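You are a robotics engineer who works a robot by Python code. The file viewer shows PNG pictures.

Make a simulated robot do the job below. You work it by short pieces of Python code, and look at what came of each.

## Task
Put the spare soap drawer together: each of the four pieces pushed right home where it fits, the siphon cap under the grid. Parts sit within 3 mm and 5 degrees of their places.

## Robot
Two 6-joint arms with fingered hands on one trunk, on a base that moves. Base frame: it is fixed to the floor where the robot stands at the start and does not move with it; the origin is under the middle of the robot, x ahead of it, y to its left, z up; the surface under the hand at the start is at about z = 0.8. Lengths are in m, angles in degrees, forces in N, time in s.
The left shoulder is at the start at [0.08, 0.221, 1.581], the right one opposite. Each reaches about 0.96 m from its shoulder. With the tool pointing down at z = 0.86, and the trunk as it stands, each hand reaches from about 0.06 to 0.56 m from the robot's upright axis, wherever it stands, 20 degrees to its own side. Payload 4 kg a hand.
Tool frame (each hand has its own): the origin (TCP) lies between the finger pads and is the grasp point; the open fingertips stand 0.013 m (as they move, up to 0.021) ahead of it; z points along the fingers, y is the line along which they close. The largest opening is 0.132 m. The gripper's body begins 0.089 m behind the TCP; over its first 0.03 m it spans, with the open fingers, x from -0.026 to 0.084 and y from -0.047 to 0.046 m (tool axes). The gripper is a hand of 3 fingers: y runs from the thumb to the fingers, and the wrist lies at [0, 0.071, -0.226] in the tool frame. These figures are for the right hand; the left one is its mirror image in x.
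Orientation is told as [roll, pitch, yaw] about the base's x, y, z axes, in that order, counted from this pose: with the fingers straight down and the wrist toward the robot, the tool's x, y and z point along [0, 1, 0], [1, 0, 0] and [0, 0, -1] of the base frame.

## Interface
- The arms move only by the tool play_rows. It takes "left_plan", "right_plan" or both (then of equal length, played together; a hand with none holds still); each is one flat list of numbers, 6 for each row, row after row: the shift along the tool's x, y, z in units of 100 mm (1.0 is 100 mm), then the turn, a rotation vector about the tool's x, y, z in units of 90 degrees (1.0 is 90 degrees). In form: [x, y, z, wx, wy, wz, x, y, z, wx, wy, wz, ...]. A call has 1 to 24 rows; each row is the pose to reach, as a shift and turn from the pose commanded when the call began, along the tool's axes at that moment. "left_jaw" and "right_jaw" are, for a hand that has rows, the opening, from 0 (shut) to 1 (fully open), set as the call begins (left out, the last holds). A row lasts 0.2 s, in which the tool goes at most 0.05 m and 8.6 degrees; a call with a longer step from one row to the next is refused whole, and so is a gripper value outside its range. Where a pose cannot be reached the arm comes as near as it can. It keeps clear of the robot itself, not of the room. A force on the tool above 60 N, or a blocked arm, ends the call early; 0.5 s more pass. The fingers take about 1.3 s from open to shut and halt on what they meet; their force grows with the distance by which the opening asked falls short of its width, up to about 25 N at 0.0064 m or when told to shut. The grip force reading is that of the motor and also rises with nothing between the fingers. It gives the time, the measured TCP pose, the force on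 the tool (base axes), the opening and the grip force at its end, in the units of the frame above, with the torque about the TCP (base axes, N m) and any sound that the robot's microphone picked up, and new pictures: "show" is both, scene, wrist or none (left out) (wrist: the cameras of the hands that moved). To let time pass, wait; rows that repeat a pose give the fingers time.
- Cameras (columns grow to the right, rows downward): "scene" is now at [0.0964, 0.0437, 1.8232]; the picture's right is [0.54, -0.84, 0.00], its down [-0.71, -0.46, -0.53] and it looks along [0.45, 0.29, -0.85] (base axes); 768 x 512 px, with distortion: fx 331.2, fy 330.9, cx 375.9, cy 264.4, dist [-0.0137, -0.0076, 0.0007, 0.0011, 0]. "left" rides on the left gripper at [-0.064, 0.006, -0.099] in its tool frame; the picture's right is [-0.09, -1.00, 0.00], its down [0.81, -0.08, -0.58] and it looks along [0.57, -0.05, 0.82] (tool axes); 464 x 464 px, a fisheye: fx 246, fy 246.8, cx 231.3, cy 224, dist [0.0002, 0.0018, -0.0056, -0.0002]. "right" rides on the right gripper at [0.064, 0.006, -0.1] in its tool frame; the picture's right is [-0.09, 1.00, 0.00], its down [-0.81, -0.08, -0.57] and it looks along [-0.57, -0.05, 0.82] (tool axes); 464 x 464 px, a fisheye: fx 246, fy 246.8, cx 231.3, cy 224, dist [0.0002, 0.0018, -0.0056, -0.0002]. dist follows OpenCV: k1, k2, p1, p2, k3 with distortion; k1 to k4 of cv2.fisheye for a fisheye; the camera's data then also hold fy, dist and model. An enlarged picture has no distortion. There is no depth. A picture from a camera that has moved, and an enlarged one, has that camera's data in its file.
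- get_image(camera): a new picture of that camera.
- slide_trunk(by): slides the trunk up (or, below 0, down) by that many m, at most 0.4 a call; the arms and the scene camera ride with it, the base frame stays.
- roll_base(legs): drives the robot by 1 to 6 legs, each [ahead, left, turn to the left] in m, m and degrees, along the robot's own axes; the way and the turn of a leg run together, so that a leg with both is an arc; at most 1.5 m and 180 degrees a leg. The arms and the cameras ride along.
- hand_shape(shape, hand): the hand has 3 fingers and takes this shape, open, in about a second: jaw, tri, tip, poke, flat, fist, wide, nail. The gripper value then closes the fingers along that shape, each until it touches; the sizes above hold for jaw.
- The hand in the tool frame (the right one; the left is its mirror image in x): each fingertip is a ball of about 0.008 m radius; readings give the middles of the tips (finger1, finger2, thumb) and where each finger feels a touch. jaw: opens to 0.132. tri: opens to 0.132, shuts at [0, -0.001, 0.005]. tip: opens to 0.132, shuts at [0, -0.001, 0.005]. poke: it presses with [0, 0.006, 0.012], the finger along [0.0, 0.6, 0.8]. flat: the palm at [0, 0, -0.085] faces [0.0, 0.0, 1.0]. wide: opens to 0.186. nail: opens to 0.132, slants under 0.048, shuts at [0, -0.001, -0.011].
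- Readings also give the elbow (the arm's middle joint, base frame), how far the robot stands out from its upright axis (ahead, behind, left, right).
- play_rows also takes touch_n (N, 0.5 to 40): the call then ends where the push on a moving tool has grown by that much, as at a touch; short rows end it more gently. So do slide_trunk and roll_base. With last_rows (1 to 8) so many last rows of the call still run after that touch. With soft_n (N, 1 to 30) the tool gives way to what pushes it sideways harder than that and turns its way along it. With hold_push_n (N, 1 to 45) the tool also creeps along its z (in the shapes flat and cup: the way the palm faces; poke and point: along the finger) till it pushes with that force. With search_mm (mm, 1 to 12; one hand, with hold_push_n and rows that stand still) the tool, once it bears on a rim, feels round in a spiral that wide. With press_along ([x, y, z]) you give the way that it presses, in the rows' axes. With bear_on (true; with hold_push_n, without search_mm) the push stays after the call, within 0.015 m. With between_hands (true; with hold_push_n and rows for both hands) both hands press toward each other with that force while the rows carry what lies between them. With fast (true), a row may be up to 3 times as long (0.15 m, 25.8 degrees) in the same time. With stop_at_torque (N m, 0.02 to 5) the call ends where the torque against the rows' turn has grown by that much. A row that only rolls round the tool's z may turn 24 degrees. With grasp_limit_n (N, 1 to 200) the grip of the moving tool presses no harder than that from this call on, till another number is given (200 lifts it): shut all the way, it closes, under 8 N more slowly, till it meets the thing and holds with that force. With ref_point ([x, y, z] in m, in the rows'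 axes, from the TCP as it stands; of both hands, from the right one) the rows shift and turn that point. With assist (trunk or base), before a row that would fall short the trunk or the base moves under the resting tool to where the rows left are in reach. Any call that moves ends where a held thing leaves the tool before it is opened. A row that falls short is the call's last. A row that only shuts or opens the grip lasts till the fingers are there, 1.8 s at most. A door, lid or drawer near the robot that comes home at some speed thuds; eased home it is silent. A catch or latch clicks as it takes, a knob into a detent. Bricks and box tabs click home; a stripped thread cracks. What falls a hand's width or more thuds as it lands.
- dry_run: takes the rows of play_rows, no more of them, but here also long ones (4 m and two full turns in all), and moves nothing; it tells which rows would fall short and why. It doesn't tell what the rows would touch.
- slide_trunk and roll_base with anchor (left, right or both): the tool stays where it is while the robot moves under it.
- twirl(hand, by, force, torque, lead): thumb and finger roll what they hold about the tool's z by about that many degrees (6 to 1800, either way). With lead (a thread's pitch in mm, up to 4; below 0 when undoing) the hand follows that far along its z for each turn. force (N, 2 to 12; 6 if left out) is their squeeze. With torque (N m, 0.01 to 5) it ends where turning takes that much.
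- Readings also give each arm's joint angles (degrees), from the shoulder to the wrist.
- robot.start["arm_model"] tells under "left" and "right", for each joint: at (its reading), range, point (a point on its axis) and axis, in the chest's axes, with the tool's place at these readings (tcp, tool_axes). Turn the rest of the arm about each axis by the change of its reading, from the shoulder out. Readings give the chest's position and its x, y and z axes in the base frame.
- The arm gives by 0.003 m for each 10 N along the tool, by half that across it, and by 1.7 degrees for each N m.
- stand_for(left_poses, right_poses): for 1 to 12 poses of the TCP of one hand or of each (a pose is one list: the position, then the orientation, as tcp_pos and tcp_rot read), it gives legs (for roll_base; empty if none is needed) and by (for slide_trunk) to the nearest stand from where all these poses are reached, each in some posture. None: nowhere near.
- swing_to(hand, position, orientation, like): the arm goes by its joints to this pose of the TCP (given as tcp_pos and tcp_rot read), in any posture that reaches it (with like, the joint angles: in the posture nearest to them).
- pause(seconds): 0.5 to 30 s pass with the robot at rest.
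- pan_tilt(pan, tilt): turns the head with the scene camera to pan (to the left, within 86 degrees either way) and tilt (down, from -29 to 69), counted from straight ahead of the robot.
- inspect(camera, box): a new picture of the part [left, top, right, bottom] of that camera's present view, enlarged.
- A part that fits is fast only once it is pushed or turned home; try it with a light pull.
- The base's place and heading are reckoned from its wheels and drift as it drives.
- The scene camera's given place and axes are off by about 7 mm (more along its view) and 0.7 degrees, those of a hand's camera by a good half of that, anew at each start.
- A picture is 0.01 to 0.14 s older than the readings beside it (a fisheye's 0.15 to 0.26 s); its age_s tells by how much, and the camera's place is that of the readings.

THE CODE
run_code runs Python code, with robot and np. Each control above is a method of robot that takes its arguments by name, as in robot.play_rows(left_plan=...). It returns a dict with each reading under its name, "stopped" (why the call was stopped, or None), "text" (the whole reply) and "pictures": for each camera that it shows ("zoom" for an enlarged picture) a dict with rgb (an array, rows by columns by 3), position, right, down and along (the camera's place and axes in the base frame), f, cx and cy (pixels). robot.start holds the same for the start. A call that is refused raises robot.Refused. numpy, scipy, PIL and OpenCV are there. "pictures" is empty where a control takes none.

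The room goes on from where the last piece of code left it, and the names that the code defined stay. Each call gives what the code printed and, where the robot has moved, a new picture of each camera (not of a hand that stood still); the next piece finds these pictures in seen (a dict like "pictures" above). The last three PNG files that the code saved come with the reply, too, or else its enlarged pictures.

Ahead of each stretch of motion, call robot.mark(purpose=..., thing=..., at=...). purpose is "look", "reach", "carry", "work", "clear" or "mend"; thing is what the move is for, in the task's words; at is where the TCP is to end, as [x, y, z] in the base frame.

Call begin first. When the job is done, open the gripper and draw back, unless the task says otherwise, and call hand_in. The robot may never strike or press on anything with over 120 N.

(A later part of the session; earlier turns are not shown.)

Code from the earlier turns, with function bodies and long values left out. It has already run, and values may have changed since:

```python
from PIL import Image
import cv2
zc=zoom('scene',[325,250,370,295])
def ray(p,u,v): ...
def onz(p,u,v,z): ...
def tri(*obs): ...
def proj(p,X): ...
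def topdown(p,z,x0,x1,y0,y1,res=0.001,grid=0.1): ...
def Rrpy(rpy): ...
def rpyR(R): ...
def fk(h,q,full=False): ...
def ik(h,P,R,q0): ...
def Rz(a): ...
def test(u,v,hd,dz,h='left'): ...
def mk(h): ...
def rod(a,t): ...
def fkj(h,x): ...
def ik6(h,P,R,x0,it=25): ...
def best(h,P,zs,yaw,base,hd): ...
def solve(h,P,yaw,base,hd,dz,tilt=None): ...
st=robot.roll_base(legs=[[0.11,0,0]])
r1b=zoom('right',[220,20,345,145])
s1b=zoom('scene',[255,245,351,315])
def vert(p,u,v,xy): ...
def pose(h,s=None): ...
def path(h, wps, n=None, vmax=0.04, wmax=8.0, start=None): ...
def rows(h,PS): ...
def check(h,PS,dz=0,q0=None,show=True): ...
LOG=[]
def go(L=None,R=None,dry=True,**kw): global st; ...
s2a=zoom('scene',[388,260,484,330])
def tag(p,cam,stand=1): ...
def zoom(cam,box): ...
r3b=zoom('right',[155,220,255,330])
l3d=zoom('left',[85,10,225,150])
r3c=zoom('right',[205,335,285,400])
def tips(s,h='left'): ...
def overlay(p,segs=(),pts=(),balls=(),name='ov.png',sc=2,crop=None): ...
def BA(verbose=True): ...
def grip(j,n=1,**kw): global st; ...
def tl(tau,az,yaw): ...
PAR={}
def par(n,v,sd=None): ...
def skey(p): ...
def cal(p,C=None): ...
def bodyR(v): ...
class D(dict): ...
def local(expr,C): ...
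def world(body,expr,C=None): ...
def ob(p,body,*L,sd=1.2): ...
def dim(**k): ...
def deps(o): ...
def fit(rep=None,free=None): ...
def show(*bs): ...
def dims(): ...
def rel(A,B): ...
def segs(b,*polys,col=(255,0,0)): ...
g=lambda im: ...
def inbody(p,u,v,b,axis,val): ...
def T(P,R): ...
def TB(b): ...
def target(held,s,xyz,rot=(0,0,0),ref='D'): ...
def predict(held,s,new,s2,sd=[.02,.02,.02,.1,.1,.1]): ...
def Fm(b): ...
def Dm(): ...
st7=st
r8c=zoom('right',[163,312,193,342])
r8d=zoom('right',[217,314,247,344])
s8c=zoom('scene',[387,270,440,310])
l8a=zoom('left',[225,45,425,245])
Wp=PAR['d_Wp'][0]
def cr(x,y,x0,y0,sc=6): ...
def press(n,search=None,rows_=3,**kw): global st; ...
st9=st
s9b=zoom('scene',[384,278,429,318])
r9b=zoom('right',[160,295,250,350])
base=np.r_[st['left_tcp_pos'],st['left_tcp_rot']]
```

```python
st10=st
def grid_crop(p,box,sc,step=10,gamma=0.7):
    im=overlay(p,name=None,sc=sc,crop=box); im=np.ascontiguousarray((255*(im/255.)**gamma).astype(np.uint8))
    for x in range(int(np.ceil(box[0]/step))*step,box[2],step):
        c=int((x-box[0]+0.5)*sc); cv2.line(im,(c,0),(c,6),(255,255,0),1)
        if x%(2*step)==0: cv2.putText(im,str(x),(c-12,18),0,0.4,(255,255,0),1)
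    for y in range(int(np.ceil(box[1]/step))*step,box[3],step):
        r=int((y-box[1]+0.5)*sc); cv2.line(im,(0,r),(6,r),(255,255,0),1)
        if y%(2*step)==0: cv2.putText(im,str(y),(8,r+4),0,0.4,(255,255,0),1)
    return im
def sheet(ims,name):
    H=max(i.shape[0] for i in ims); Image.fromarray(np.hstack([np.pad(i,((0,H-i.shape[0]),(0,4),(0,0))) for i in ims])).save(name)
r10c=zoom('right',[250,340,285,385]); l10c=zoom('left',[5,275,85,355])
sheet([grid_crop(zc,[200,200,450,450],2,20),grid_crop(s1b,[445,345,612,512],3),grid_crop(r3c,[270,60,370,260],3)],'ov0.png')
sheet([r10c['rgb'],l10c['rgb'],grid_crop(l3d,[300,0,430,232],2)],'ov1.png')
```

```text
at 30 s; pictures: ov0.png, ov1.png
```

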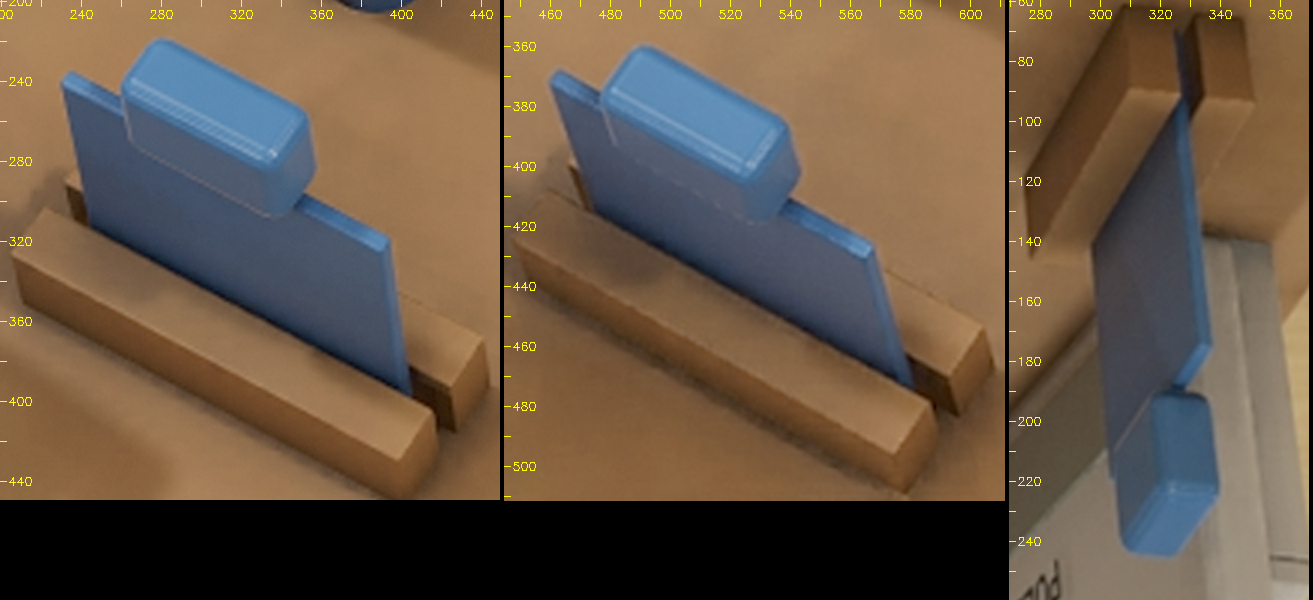

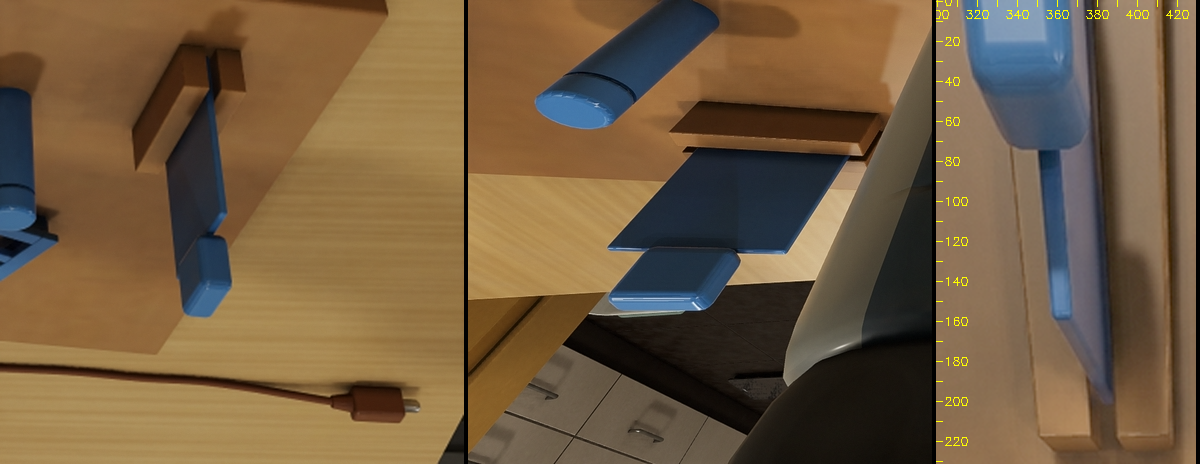

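```python
par('V0',[0.497,0.443,0.868,0,0,np.radians(-10)],[.05,.05,.05,.005,.1,.2]); dim(Wv=.028,Hv=.055,Hk=.015)
ob(zc,'V0',('0,Wv,0',232,238),('0,-Wv,0',392,321),('0,0,Hk',307,249),sd=2)
ob(s1b,'V0',('0,Wv,0',461,370),('0,-Wv,0',567,428),('0,0,Hk',508,381),sd=1.5)
ob(r3c,'V0',('0,-Wv,0',335,175),('0,-Wv,-Hv',326,69),('0,0,Hk',323,233),sd=1.5)
ob(l3d,'V0',('0,Wv,0',362,159),('0,Wv,-Hv',385,202),sd=1.5)
ob(r10c,'V0',('0,-Wv,0',224,215),('0,-Wv,-Hv',209,53),('0,0,Hk',205,301),sd=1.5)
ob(l10c,'V0',('0,Wv,0',141,248),('0,-Wv,0',319,253),sd=2)
ob(r10c,None,('cap',16,217),sd=2); ob(l10c,None,('cap',107,110),sd=3)
# slot ribs: middle of the slot at the ribs' inner tips
dim(zr=.005,yr=.006)
ob(l8a,'D',('xc,Wd-tw,0',259,242.5),('xc,ym+tw/2,0',210,354),('xp,yp,-zp',310.5,301.5),('L,-Wd,0',328,446))
fit(); show('V0'); dims(); print(PAR['p_cap'],world('V0','0,0,Hk'))
sheet([grid_crop(r1b,[160,270,230,340],6),grid_crop(r1b,[45,305,115,375],6),grid_crop(s2a,[435,260,515,400],4)],'ov0.png')
sheet([grid_crop(r3b,[215,115,275,235],4),grid_crop(r3b,[330,115,390,235],4),grid_crop(l8a,[185,350,305,450],5)],'ov1.png')
```

```text
iters 7 rms 0.58
V0 [0.4967 0.4459 0.8677] [-0.17  0.91  2.34] sd [0.5 0.5 0.8] [0.23 0.44 0.48]
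{'L': ((232.5), 0.4), 'Wd': ((61.8), 0.2), 'Wp': ((69.3), 0.2), 'tp': ((3.3), 0.2), 'tw': ((2.9), 0.2), 'Hd': ((56.4), 0.3), 'xc': ((111.2), 0.3), 'ym': ((0.3), 0.2), 'xp': ((172.8), 0.4), 'yp': ((30.7), 0.3), 'zp': ((18.0), 0.5), 'xs': ((168.0), 10.0), 'Lr': ((77.9), 0.1), 'Ls': ((70.4), 0.2), 'Li': ((63.4), 0.2), 'Df': ((9.2), 0.2), 'Ht': ((59.3), 0.4), 'Hu': ((56.8), 0.2), 'Wv': ((28.0), 0.2), 'Hv': ((56.2), 0.6), 'Hk': ((17.1), 0.5), 'zr': ((5.0), 10.0), 'yr': ((6.0), 10.0)}
[0.5616 0.4697 0.8557] [0.497  0.4459 0.8848]
at 30 s; pictures: ov0.png, ov1.png
```

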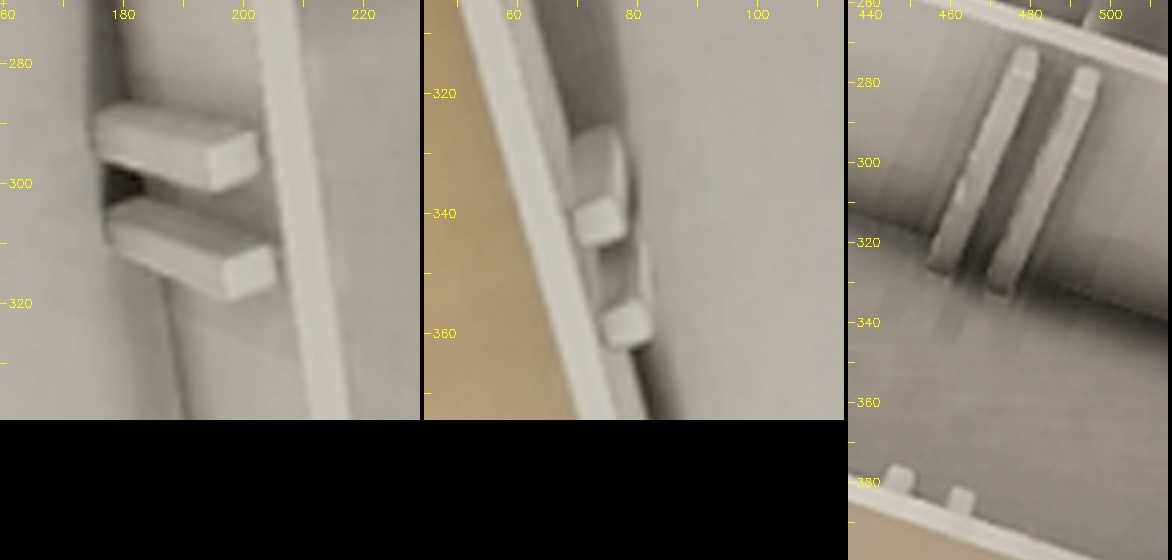

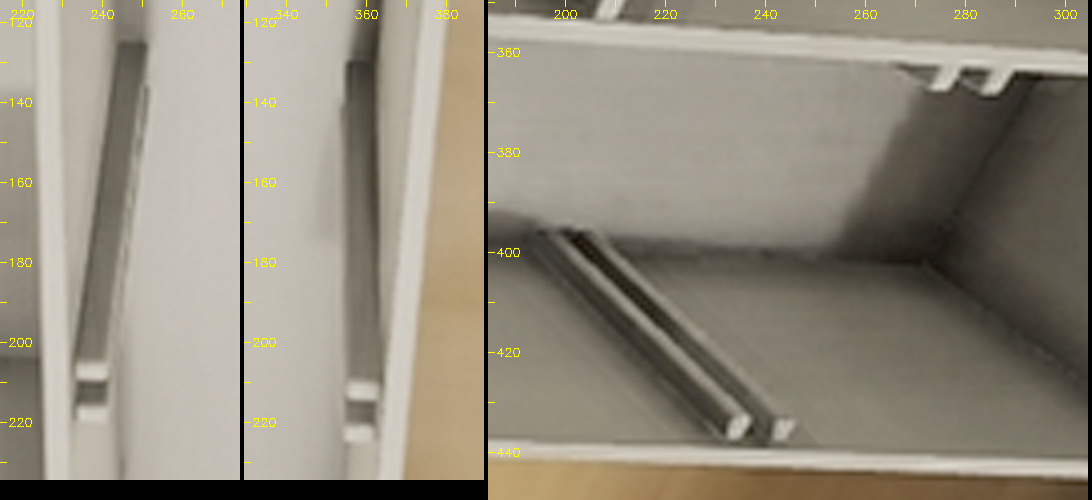

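```python
dim(hs=.0037,yr=.0035); 
m1,m2,n1,n2='xs-hs,ym-yr,-zr','xs+hs,ym-yr,-zr','xs-hs,-Wd+tw/2+yr,-zr','xs+hs,-Wd+tw/2+yr,-zr'
ob(r1b,'D',(m1,198,296.5),(m2,201,315),(n1,74.5,341.5),(n2,79,358.5),sd=0.8)
ob(s2a,'D',(m1,478,275.5),(m2,493.5,280.5),(n1,447.5,379),(n2,463,384.5),sd=0.8)
ob(r3b,'D',(m2,237.5,207),(m1,237.5,217.5),(n2,359,212),(n1,358,222.5),sd=0.8)
ob(l8a,'D',(m1,276,365.5),(m2,286,366.5),(n1,234.5,435),(n2,243.5,435.5),sd=0.8)
fit(); dims(); show('D')
base=np.r_[st['left_tcp_pos'],st['left_tcp_rot']]
robot.mark(purpose='clear',thing='drawer front',at=[0.70,0.275,0.92])
go([base+[0,0,-d/1000,0,0,0] for d in (1.2,2.0)])
base=np.r_[st['left_tcp_pos'],st['left_tcp_rot']]
go([base,base,base+[0,0,0.006,0,0,0],base+[-0.002,0.002,0.022,0,-1,0],base+[-0.008,0.008,0.042,0,-2,2]],left_jaw=0.3)
robot.mark(purpose='reach',thing='divider',at=[0.497,0.446,0.881])
PL=path('left',[[0.60,0.37,0.945,0,0,142],[0.497,0.446,0.925,0,0,182.3]],vmax=0.035)
check('left',PL[::3]); go(PL)
```

```text
iters 7 rms 0.57
   r1a D L,-Wd,0 [-2.9  1.3]
{'L': ((232.6), 0.4), 'Wd': ((61.8), 0.2), 'Wp': ((69.3), 0.2), 'tp': ((3.3), 0.2), 'tw': ((2.9), 0.2), 'Hd': ((56.4), 0.3), 'xc': ((111.2), 0.3), 'ym': ((0.4), 0.2), 'xp': ((172.9), 0.4), 'yp': ((30.8), 0.3), 'zp': ((18.0), 0.4), 'xs': ((162.7), 0.3), 'Lr': ((78.0), 0.1), 'Ls': ((70.4), 0.2), 'Li': ((63.4), 0.2), 'Df': ((9.2), 0.2), 'Ht': ((59.3), 0.4), 'Hu': ((56.8), 0.2), 'Wv': ((28.0), 0.2), 'Hv': ((56.2), 0.6), 'Hk': ((17.1), 0.5), 'zr': ((2.5), 0.3), 'yr': ((3.9), 0.1), 'hs': ((3.4), 0.1)}
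D [0.7013 0.2639 0.8602] [ -0.01  -0.   -78.05] sd [0.3 0.5 0.9] [0.05 0.05 0.07]
{'stopped': None, 'time_s': 31.1, 'left_tcp_pos': [0.6997, 0.2731, 0.8751], 'left_tcp_rot': [0.5, 5.1, 101.7], 'left_wrist_force': [-0.3, 0.0, -2.7], 'left_moment': [0.05, -0.01, 0.05], 'left_finger_gap': 0.0135, 'left_gripper_force': 25.3, 'left_joint angles': [16.2, 28.3, 0.0, 37.8, 46.6, -76.6, 70.0]}
['left_fingertips: [[-0.0117, 0.01, 0.0039], [0.0121, 0.01, 0.0038], [0.0, -0.0153, 0.0034]]', 'left_touch: [[-0.0113, 0.0049, 0.0043], [0.0116, 0.005, 0.005], [0.0004, -0.0094, 0.0033]]', "left joints allow a turn about the tool's z of: [20.0, -80.0]"]
{'stopped': None, 'time_s': 33.6, 'left_tcp_pos': [0.6922, 0.2817, 0.9169], 'left_tcp_rot': [0.2, 3.1, 103.8], 'left_wrist_force': [0.4, -0.8, 0.1], 'left_moment': [-0.05, 0.0, -0.01], 'left_finger_gap': 0.0392, 'left_gripper_force': 0.1, 'left_joint angles': [16.5, 21.3, 0.0, 57.2, 43.4, -83.4, 80.3]}
['left_fingertips: [[-0.0117, 0.0272, 0.0053], [0.0121, 0.028, 0.0045], [0.0002, -0.0292, 0.0045]]', "left joints allow a turn about the tool's z of: [80.0, -80.0]"]
[  0.684   0.29    0.921   0.174   2.693 107.173] [ 18.  20.  61.  43. -84.  83.] 0.0 31
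[  0.637   0.337   0.94    0.042   0.645 126.755] [ 24.   9.  79.  40. -80.  99.] 0.0 35
[  0.587   0.38    0.945   0.      0.    147.046] [ 31.   2.  89.  37. -74. 111.] 0.0 41
[  0.536   0.42    0.938   0.      0.    167.372] [ 38.  -5.  95.  33. -66. 122.] 0.0 49
[  0.497   0.446   0.925   0.      0.    182.3  ] [ 44.  -8.  96.  30. -59. 130.] 0.0 42
{'stopped': None, 'time_s': 37.3, 'left_tcp_pos': [0.4954, 0.4456, 0.9275], 'left_tcp_rot': [-0.2, -0.4, -177.7], 'left_wrist_force': [0.1, 0.1, -0.9], 'left_moment': [-0.02, 0.01, -0.01], 'left_finger_gap': 0.0392, 'left_gripper_force': 0.1, 'left_joint angles': [43.6, -8.7, 0.0, 96.3, 29.3, -59.0, 129.8]}
['left_fingertips: [[-0.0117, 0.0272, 0.0053], [0.0121, 0.028, 0.0045], [0.0002, -0.0292, 0.0045]]', "left joints allow a turn about the tool's z of: [90.0, -30.0]"]
at 37 s; pictures: scene, left
```

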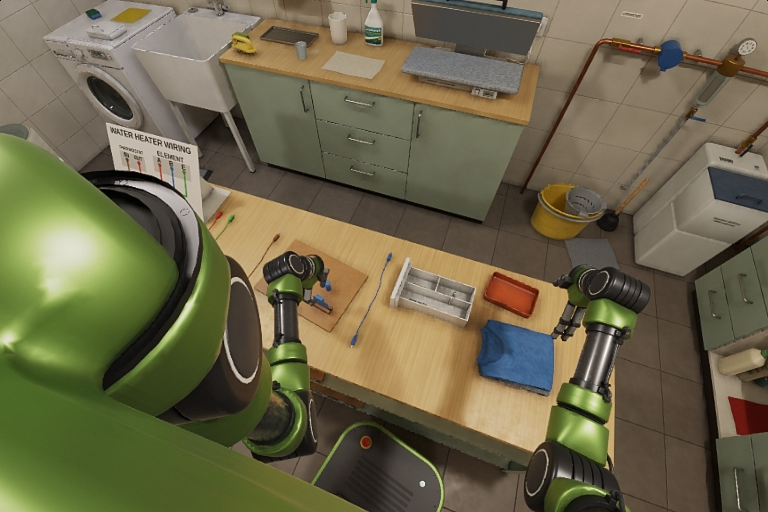

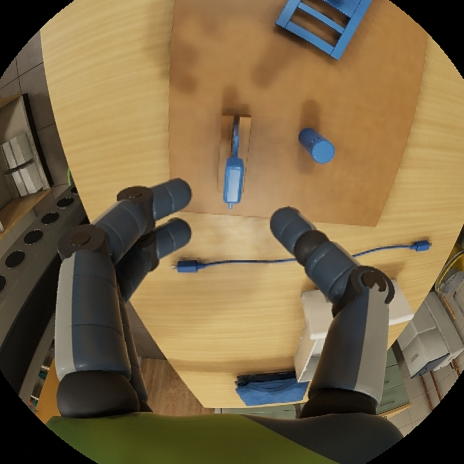

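```python
st11=st
l11a=zoom('left',[210,105,345,220]); l11b=zoom('left',[260,0,380,100]); s11a=zoom('scene',[385,255,485,330])
sheet([grid_crop(l11a,[0,0,464,464],2,20),grid_crop(l11b,[0,0,464,464],1,20)],'ov0.png')
Image.fromarray(overlay(s11a,Dm(),name=None,sc=2)).save('ov1.png')
for e in ('0,Wv,0','0,-Wv,0','0,0,Hk','0,Wv,-Hv'): print(e,proj(cal(l11a),world('V0',e)))
print(proj(cal(l11a),PAR['p_cap']),[proj(cal(l11b),PAR['p_'+n]) for n in('gC','gD')])
```

```text
0,Wv,0 [[ 85.2309 185.7377]]
0,-Wv,0 [[ 62.0098 409.5831]]
0,0,Hk [[ 73.3905 340.9415]]
0,Wv,-Hv [[ 80.1145 130.2405]]
[[360.3682 228.7502]] [array([[210.2383, 340.0373]]), array([[ 71.0314, 244.5994]])]
at 37 s; pictures: ov0.png, ov1.png
```

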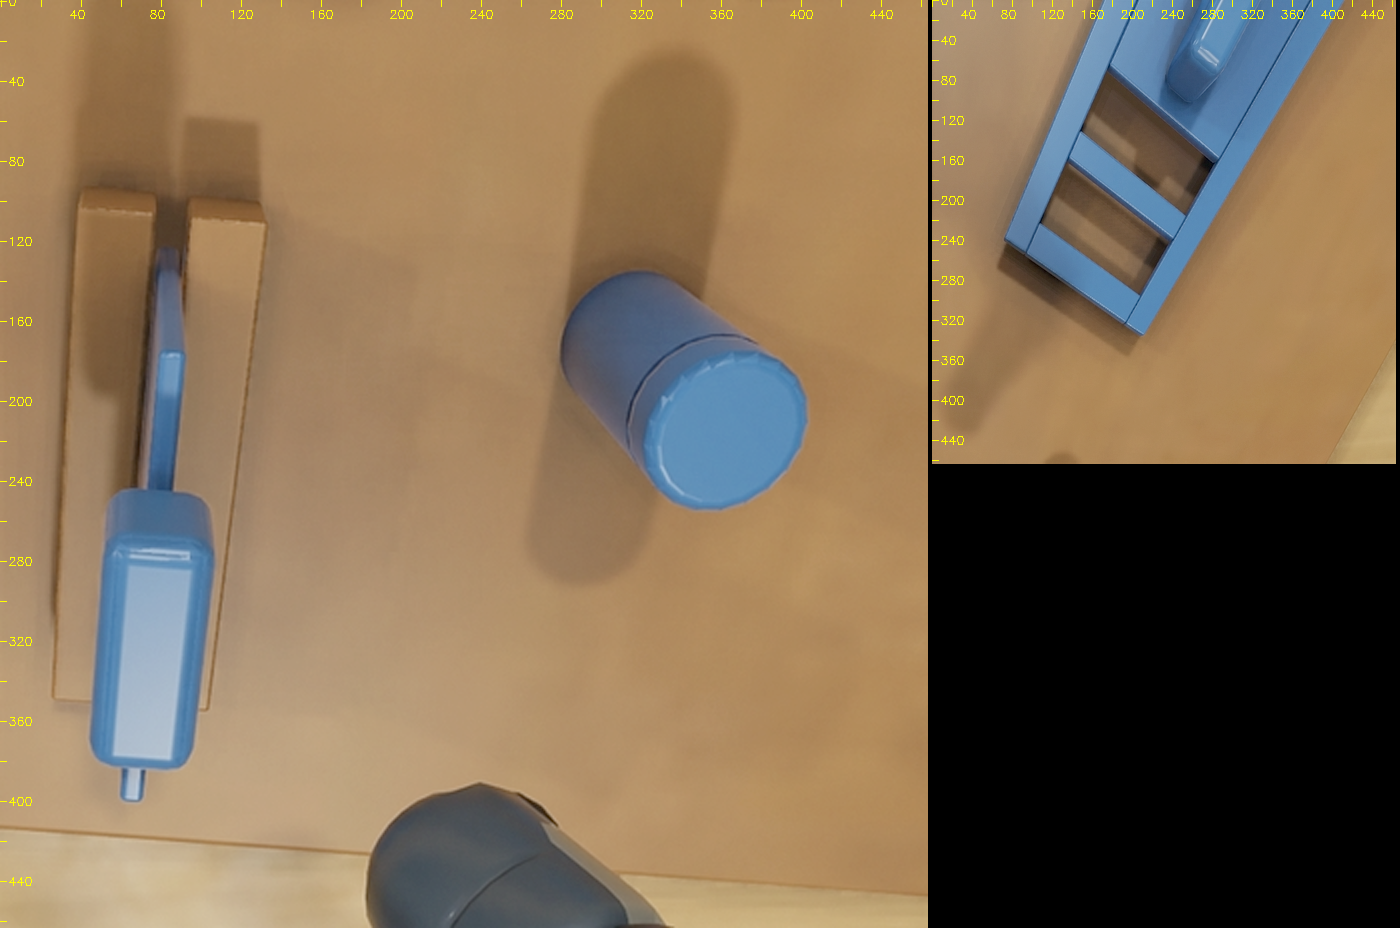

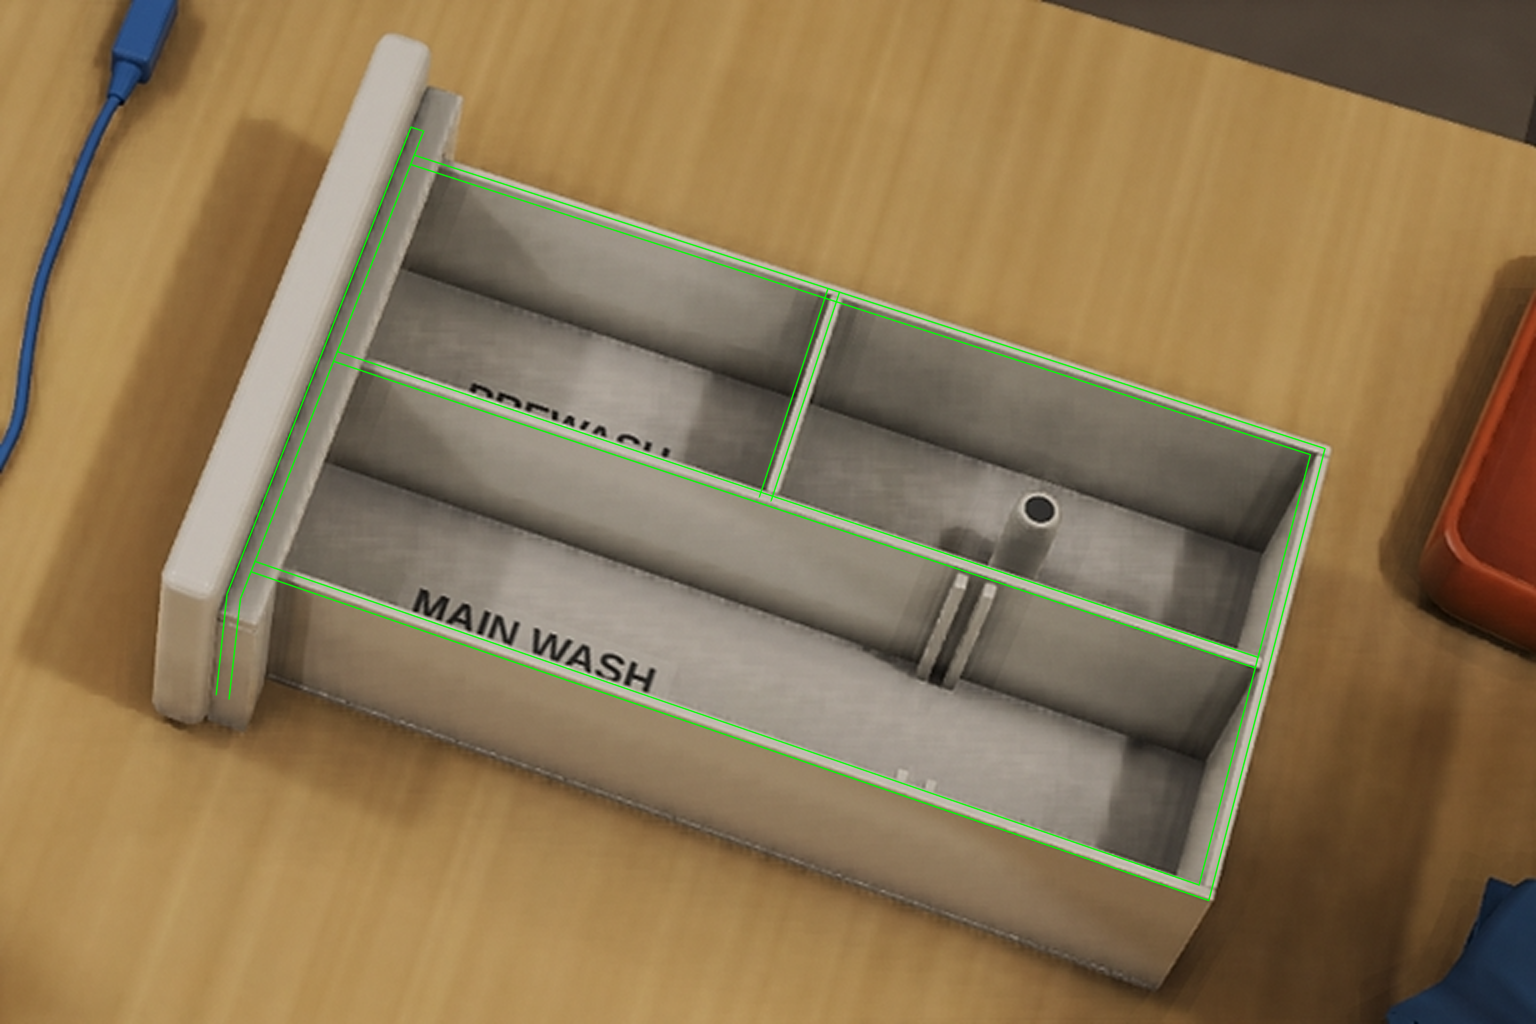

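```python
ob(l11a,'V0',('0,Wv,0',86,176),('0,-Wv,0',65.5,400),('0,0,Hk',75.5,332),('0,Wv,-Hv',84,124),sd=1.5)
ob(l11a,None,('cap',362,217),sd=2); ob(l11b,None,('gC',211,335),('gD',71,238),sd=2)
fit(); show('V0','left','D'); print(PAR['p_cap'],world('V0','0,0,Hk'))
robot.mark(purpose='reach',thing='divider',at=[0.497,0.447,0.881])
st=robot.slide_trunk(by=-0.14,anchor='left'); print(st['text'])
```

```text
iters 4 rms 0.58
   r1a D L,-Wd,0 [-2.9  1.3]
V0 [0.4966 0.4464 0.8671] [-0.18  0.52  2.45] sd [0.3 0.4 0.8] [0.2  0.31 0.35]
left [ 0.0004 -0.0032 -0.0033] [ 0.34 -0.19 -0.15] sd [0.5 0.6 0.7] [0.12 0.11 0.09]
D [0.7012 0.264  0.8601] [ -0.01  -0.01 -78.07] sd [0.3 0.4 0.8] [0.05 0.05 0.07]
[0.5615 0.4703 0.8552] [0.4967 0.4464 0.8844]
time_s: 40.0
left_tcp_pos: [0.4955, 0.4458, 0.9276]
left_tcp_rot: [-0.2, -0.4, -177.7]
left_wrist_force: [0.0, -0.2, -0.2]
left_moment: [0.0, -0.01, -0.03]
left_finger_gap: 0.0392
left_gripper_force: 0.1
left_shape: jaw
left_fingertips: [[-0.0117, 0.0272, 0.0053], [0.0121, 0.028, 0.0045], [0.0002, -0.0292, 0.0045]]
left_joint angles: [43.6, -7.6, 0.0, 118.5, 25.3, -79.7, 141.2]
left_elbow: [0.1794, 0.2147, 1.0675]
right_tcp_pos: [0.7493, -0.1506, 0.9113]
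right_tcp_rot: [0.3, -0.1, -159.8]
right_wrist_force: [0.2, 0.4, 0.2]
right_moment: [-0.01, 0.01, -0.03]
right_finger_gap: 0.1318
right_gripper_force: 0.0
right_shape: jaw
right_fingertips: [[0.0121, 0.0739, 0.0052], [-0.0111, 0.0735, 0.0048], [0.0003, -0.0748, 0.0032]]
right_joint angles: [-5.5, 17.9, 0.0, 85.0, 10.3, -64.2, 163.9]
right_elbow: [0.3427, -0.2051, 1.0989]
trunk travel left (down, up): [-0.694, 0.146]
robot x, y, heading: [0.1119, -0.0003, 0.1]
stands out: [0.724, 0.29, 0.535, 0.298]
chest position: [0.113, 0.0015, 1.4428]
chest axes: [[1.0, -0.0024, -0.002], [0.0024, 1.0, -0.0005], [0.002, 0.0005, 1.0]]
head pan, tilt: [32.7, 57.9]
at 40 s; pictures: scene, right
```

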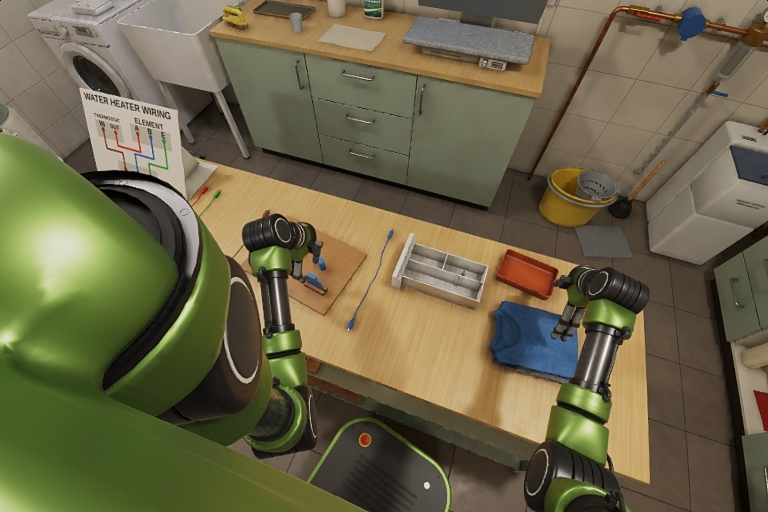

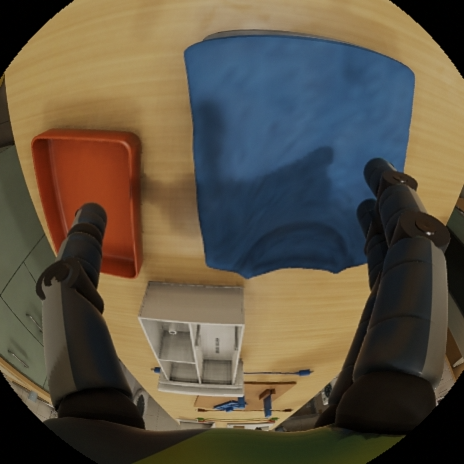

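```python
print(inbody(l11a,81,268,'V0',2,0.015),inbody(l11a,70,383,'V0',2,0.016),inbody(l11a,50,320,'V0',2,0.013),inbody(l11a,103,320,'V0',2,0.013))
PL=path('left',[[0.4952,0.4464,0.8797,0,0,182.4]],n=6)
go(PL,left_jaw=0.2)
l12a=zoom('left',[170,140,300,270])
print(proj(cal(l12a),world('V0','0,0,Hk')))
```

```text
[-0.0776 13.3311 15.    ] [  0.0713 -13.4133  16.    ] [-5.5489  0.2185 13.    ] [ 5.9858  1.2494 13.    ]
{'stopped': None, 'time_s': 41.7, 'left_tcp_pos': [0.4943, 0.4451, 0.8779], 'left_tcp_rot': [0.1, 0.2, -177.8], 'left_wrist_force': [-0.6, 0.2, 0.1], 'left_moment': [0.0, 0.02, 0.02], 'left_finger_gap': 0.0255, 'left_gripper_force': 0.1, 'left_joint angles': [44.0, -9.3, 0.0, 111.7, 27.0, -72.0, 137.0]}
['left_fingertips: [[-0.0125, 0.0213, 0.0047], [0.0119, 0.0213, 0.0048], [0.0007, -0.0222, 0.0033]]', "left joints allow a turn about the tool's z of: [70.0, -20.0]"]
[[239.7235 317.5474]]
at 42 s; pictures: scene, left, 113_zoom.png
```

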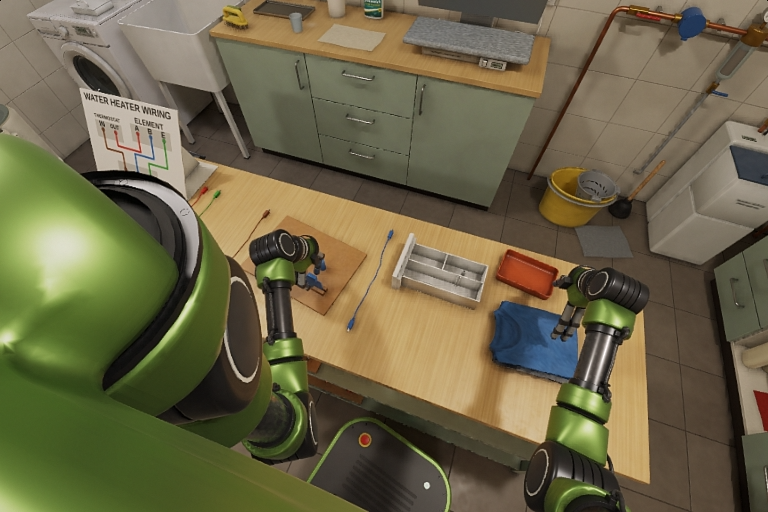

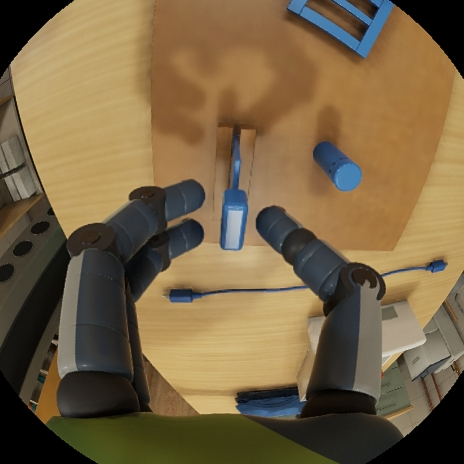

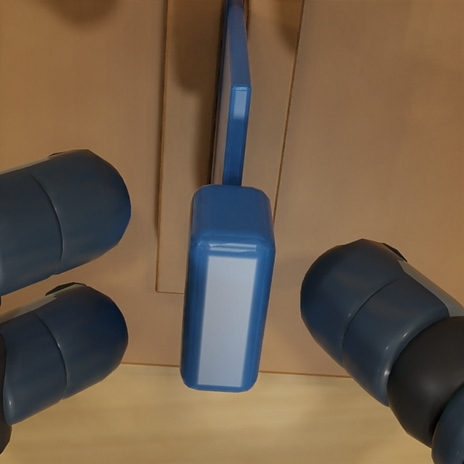

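```python
st12=st
st=robot.play_rows(left_plan=[0.008,-0.003,-0.012,0,0,0]*2,left_jaw=0.0); LOG.append(st)
print({k:st[k] for k in ('left_tcp_pos','left_finger_gap','left_gripper_force','left_fingertips','left_wrist_force')},st.get('left_touch'))
st13=st
l13a=zoom('left',[170,110,300,270])
ok=0.006<st['left_finger_gap']<0.014
if ok:
    xs,ym=PAR['d_xs'][0],(PAR['d_ym'][0]-PAR['d_Wd'][0]+PAR['d_tw'][0]/2)/2
    slot=world('D',[xs,ym,0]); print(slot,ym)
    # bottom of the divider is 0.0685 below the TCP
    hz=slot[2]+0.0685+0.012
    p0=np.array(st['left_tcp_pos'])
    robot.mark(purpose='carry',thing='divider',at=[slot[0],slot[1],0.876])
    W=[[p0[0],p0[1],0.91,0,0,182.3],[0.52,0.41,0.965,0,0,172],[0.61,0.26,0.985,0,0,138],[0.685,0.13,0.965,0,0,108],[slot[0],slot[1]+0.002,hz,0,0,101.9]]
    PL=path('left',W,vmax=0.028); print(len(PL)); check('left',PL[::3]); go(PL)
    st14=st
    s14a=zoom('scene',[425,235,500,310]); r14a=zoom('right',[170,310,270,410]); l14a=zoom('left',[170,90,320,270])
```

```text
{'left_tcp_pos': [0.4952, 0.4461, 0.8781], 'left_finger_gap': 0.0059, 'left_gripper_force': 22.5, 'left_fingertips': [[-0.0124, 0.0123, 0.0061], [0.0122, 0.0121, 0.0059], [0.0002, -0.0135, 0.0054]], 'left_wrist_force': [-0.3, 0.1, -0.3]} [[-0.012, 0.0059, 0.0069], [0.011, 0.0058, 0.0066], [0.0006, -0.0064, 0.0051]]
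at 43 s; pictures: scene, left, 116_zoom.png
```

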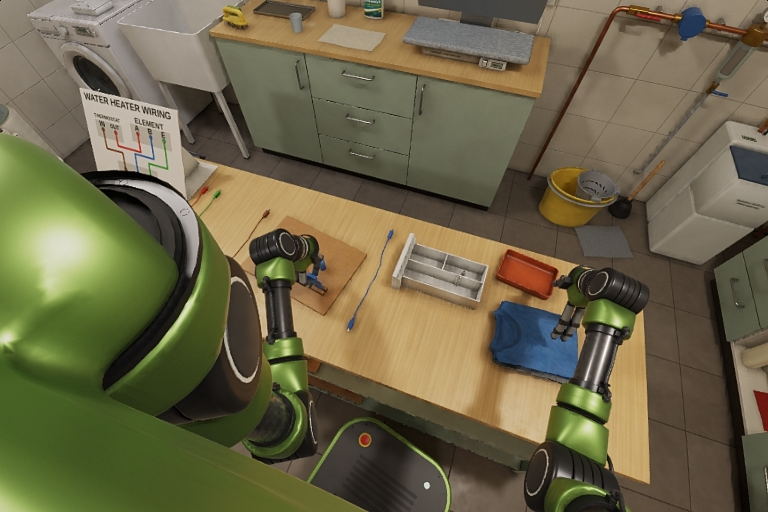

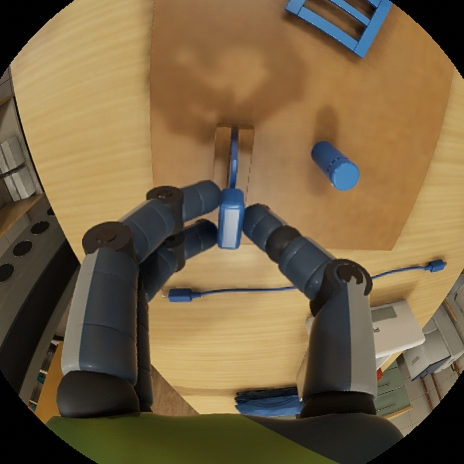

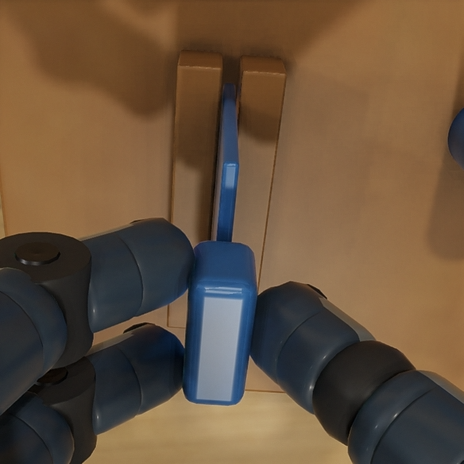

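```python
xs,ym=PAR['d_xs'][0],(PAR['d_ym'][0]-PAR['d_Wd'][0]+PAR['d_tw'][0]/2)/2
slot=world('D',[xs,ym,0]); print(slot,ym)
hz=slot[2]+0.068+0.008
p0=np.array(st['left_tcp_pos'])
robot.mark(purpose='carry',thing='divider',at=[slot[0],slot[1],0.875])
W=[[p0[0],p0[1],0.91,0,0,182.3],[0.515,0.415,0.95,0,0,173],[0.59,0.25,0.97,0,0,138],[0.68,0.125,0.957,0,0,108],[slot[0],slot[1],hz,0,0,101.9]]
PL=path('left',W,vmax=0.028); print(len(PL)); check('left',PL[::3]); go(PL)
st14=st
s14a=zoom('scene',[425,235,500,310]); r14a=zoom('right',[170,310,270,410]); l14a=zoom('left',[170,90,320,270])
```

```text
[0.7055 0.0986 0.8601] -0.02997745704501198
21
[  0.495   0.446   0.891   0.      0.097 182.275] [ 44.  -8. 113.  26. -75. 139.] 0.0 33
[  0.513   0.419   0.948   0.      0.    174.072] [ 39.  -6. 121.  27. -85. 140.] 0.0 26
[  0.54    0.361   0.962   0.      0.    160.755] [ 30.  -5. 122.  29. -89. 138.] 0.0 25
[  0.569   0.292   0.969   0.      0.    146.853] [ 19.  -3. 121.  31. -91. 136.] 0.0 24
[  0.603   0.228   0.97    0.      0.    132.884] [ 10.   2. 116.  33. -93. 133.] 0.0 22
[  0.645   0.168   0.965   0.      0.    118.422] [  2.   9. 107.  35. -94. 126.] 0.0 21
[  0.688   0.116   0.953   0.      0.    105.877] [ -4.  17.  94.  37. -94. 118.] 0.0 21
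{'stopped': None, 'time_s': 48.0, 'left_tcp_pos': [0.7072, 0.0989, 0.9377], 'left_tcp_rot': [0.3, 0.1, 102.3], 'left_wrist_force': [0.4, -0.3, 0.0], 'left_moment': [0.02, -0.01, 0.01], 'left_finger_gap': 0.0086, 'left_gripper_force': 25.0, 'left_joint angles': [-5.9, 19.9, 0.0, 86.7, 37.7, -91.5, 114.6]}
['left_fingertips: [[-0.012, 0.0116, 0.0056], [0.0124, 0.0118, 0.0048], [-0.0008, -0.0113, 0.003]]', 'left_touch: [[-0.0124, 0.0071, 0.0038], [0.0105, 0.0062, 0.0045], [0.0002, -0.0054, 0.0024]]', "left joints allow a turn about the tool's z of: [40.0, -50.0]"]
at 48 s; pictures: scene, left, 120_zoom.png, 121_zoom.png, 122_zoom.png
```

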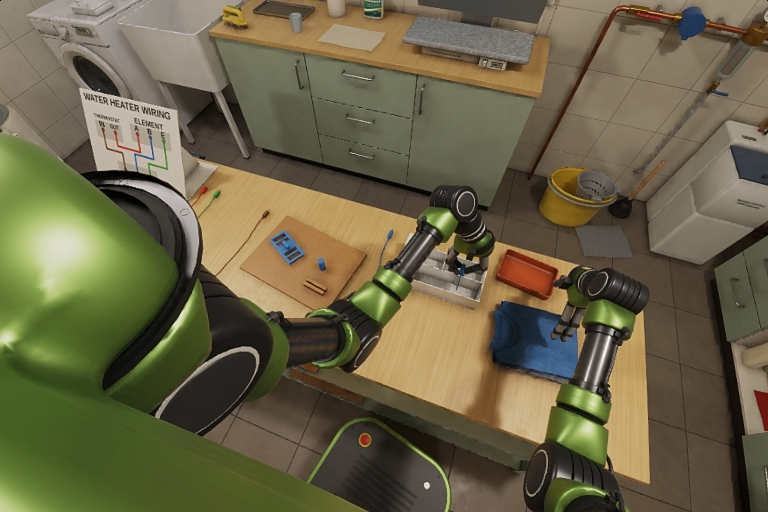

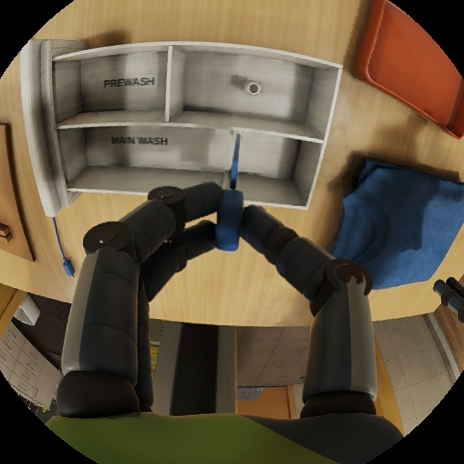

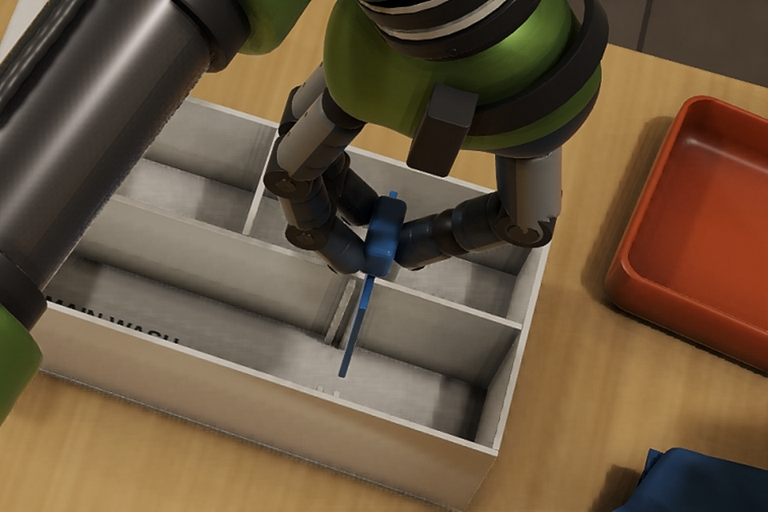

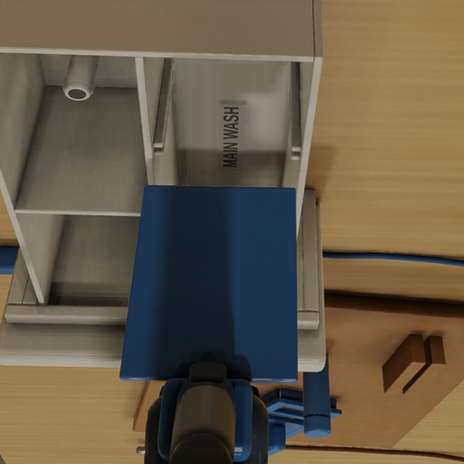

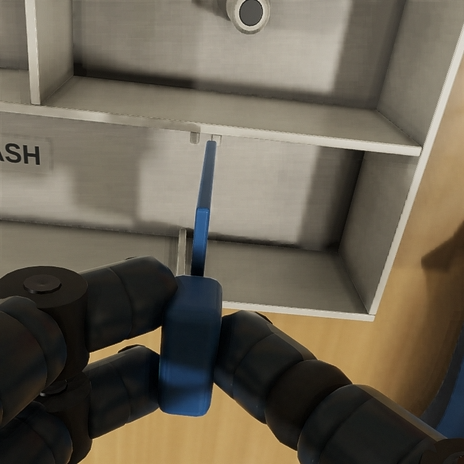

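```python
l14b=zoom('left',[195,115,275,200]); s14b=zoom('scene',[438,255,486,305]); l14c=zoom('left',[150,30,350,230]); r14b=zoom('right',[135,280,250,395])
sheet([grid_crop(l14b,[120,0,330,464],2,10),grid_crop(s14b,[230,40,460,504],2,10)],'ov0.png')
sheet([grid_crop(l14c,[0,0,464,464],2,20)],'ov1.png')
sheet([grid_crop(r14a,[0,0,350,400],2,20),grid_crop(r14b,[0,0,464,464],2,20)],'ov2.png')
```

```text
at 48 s; pictures: ov0.png, ov1.png, ov2.png
```

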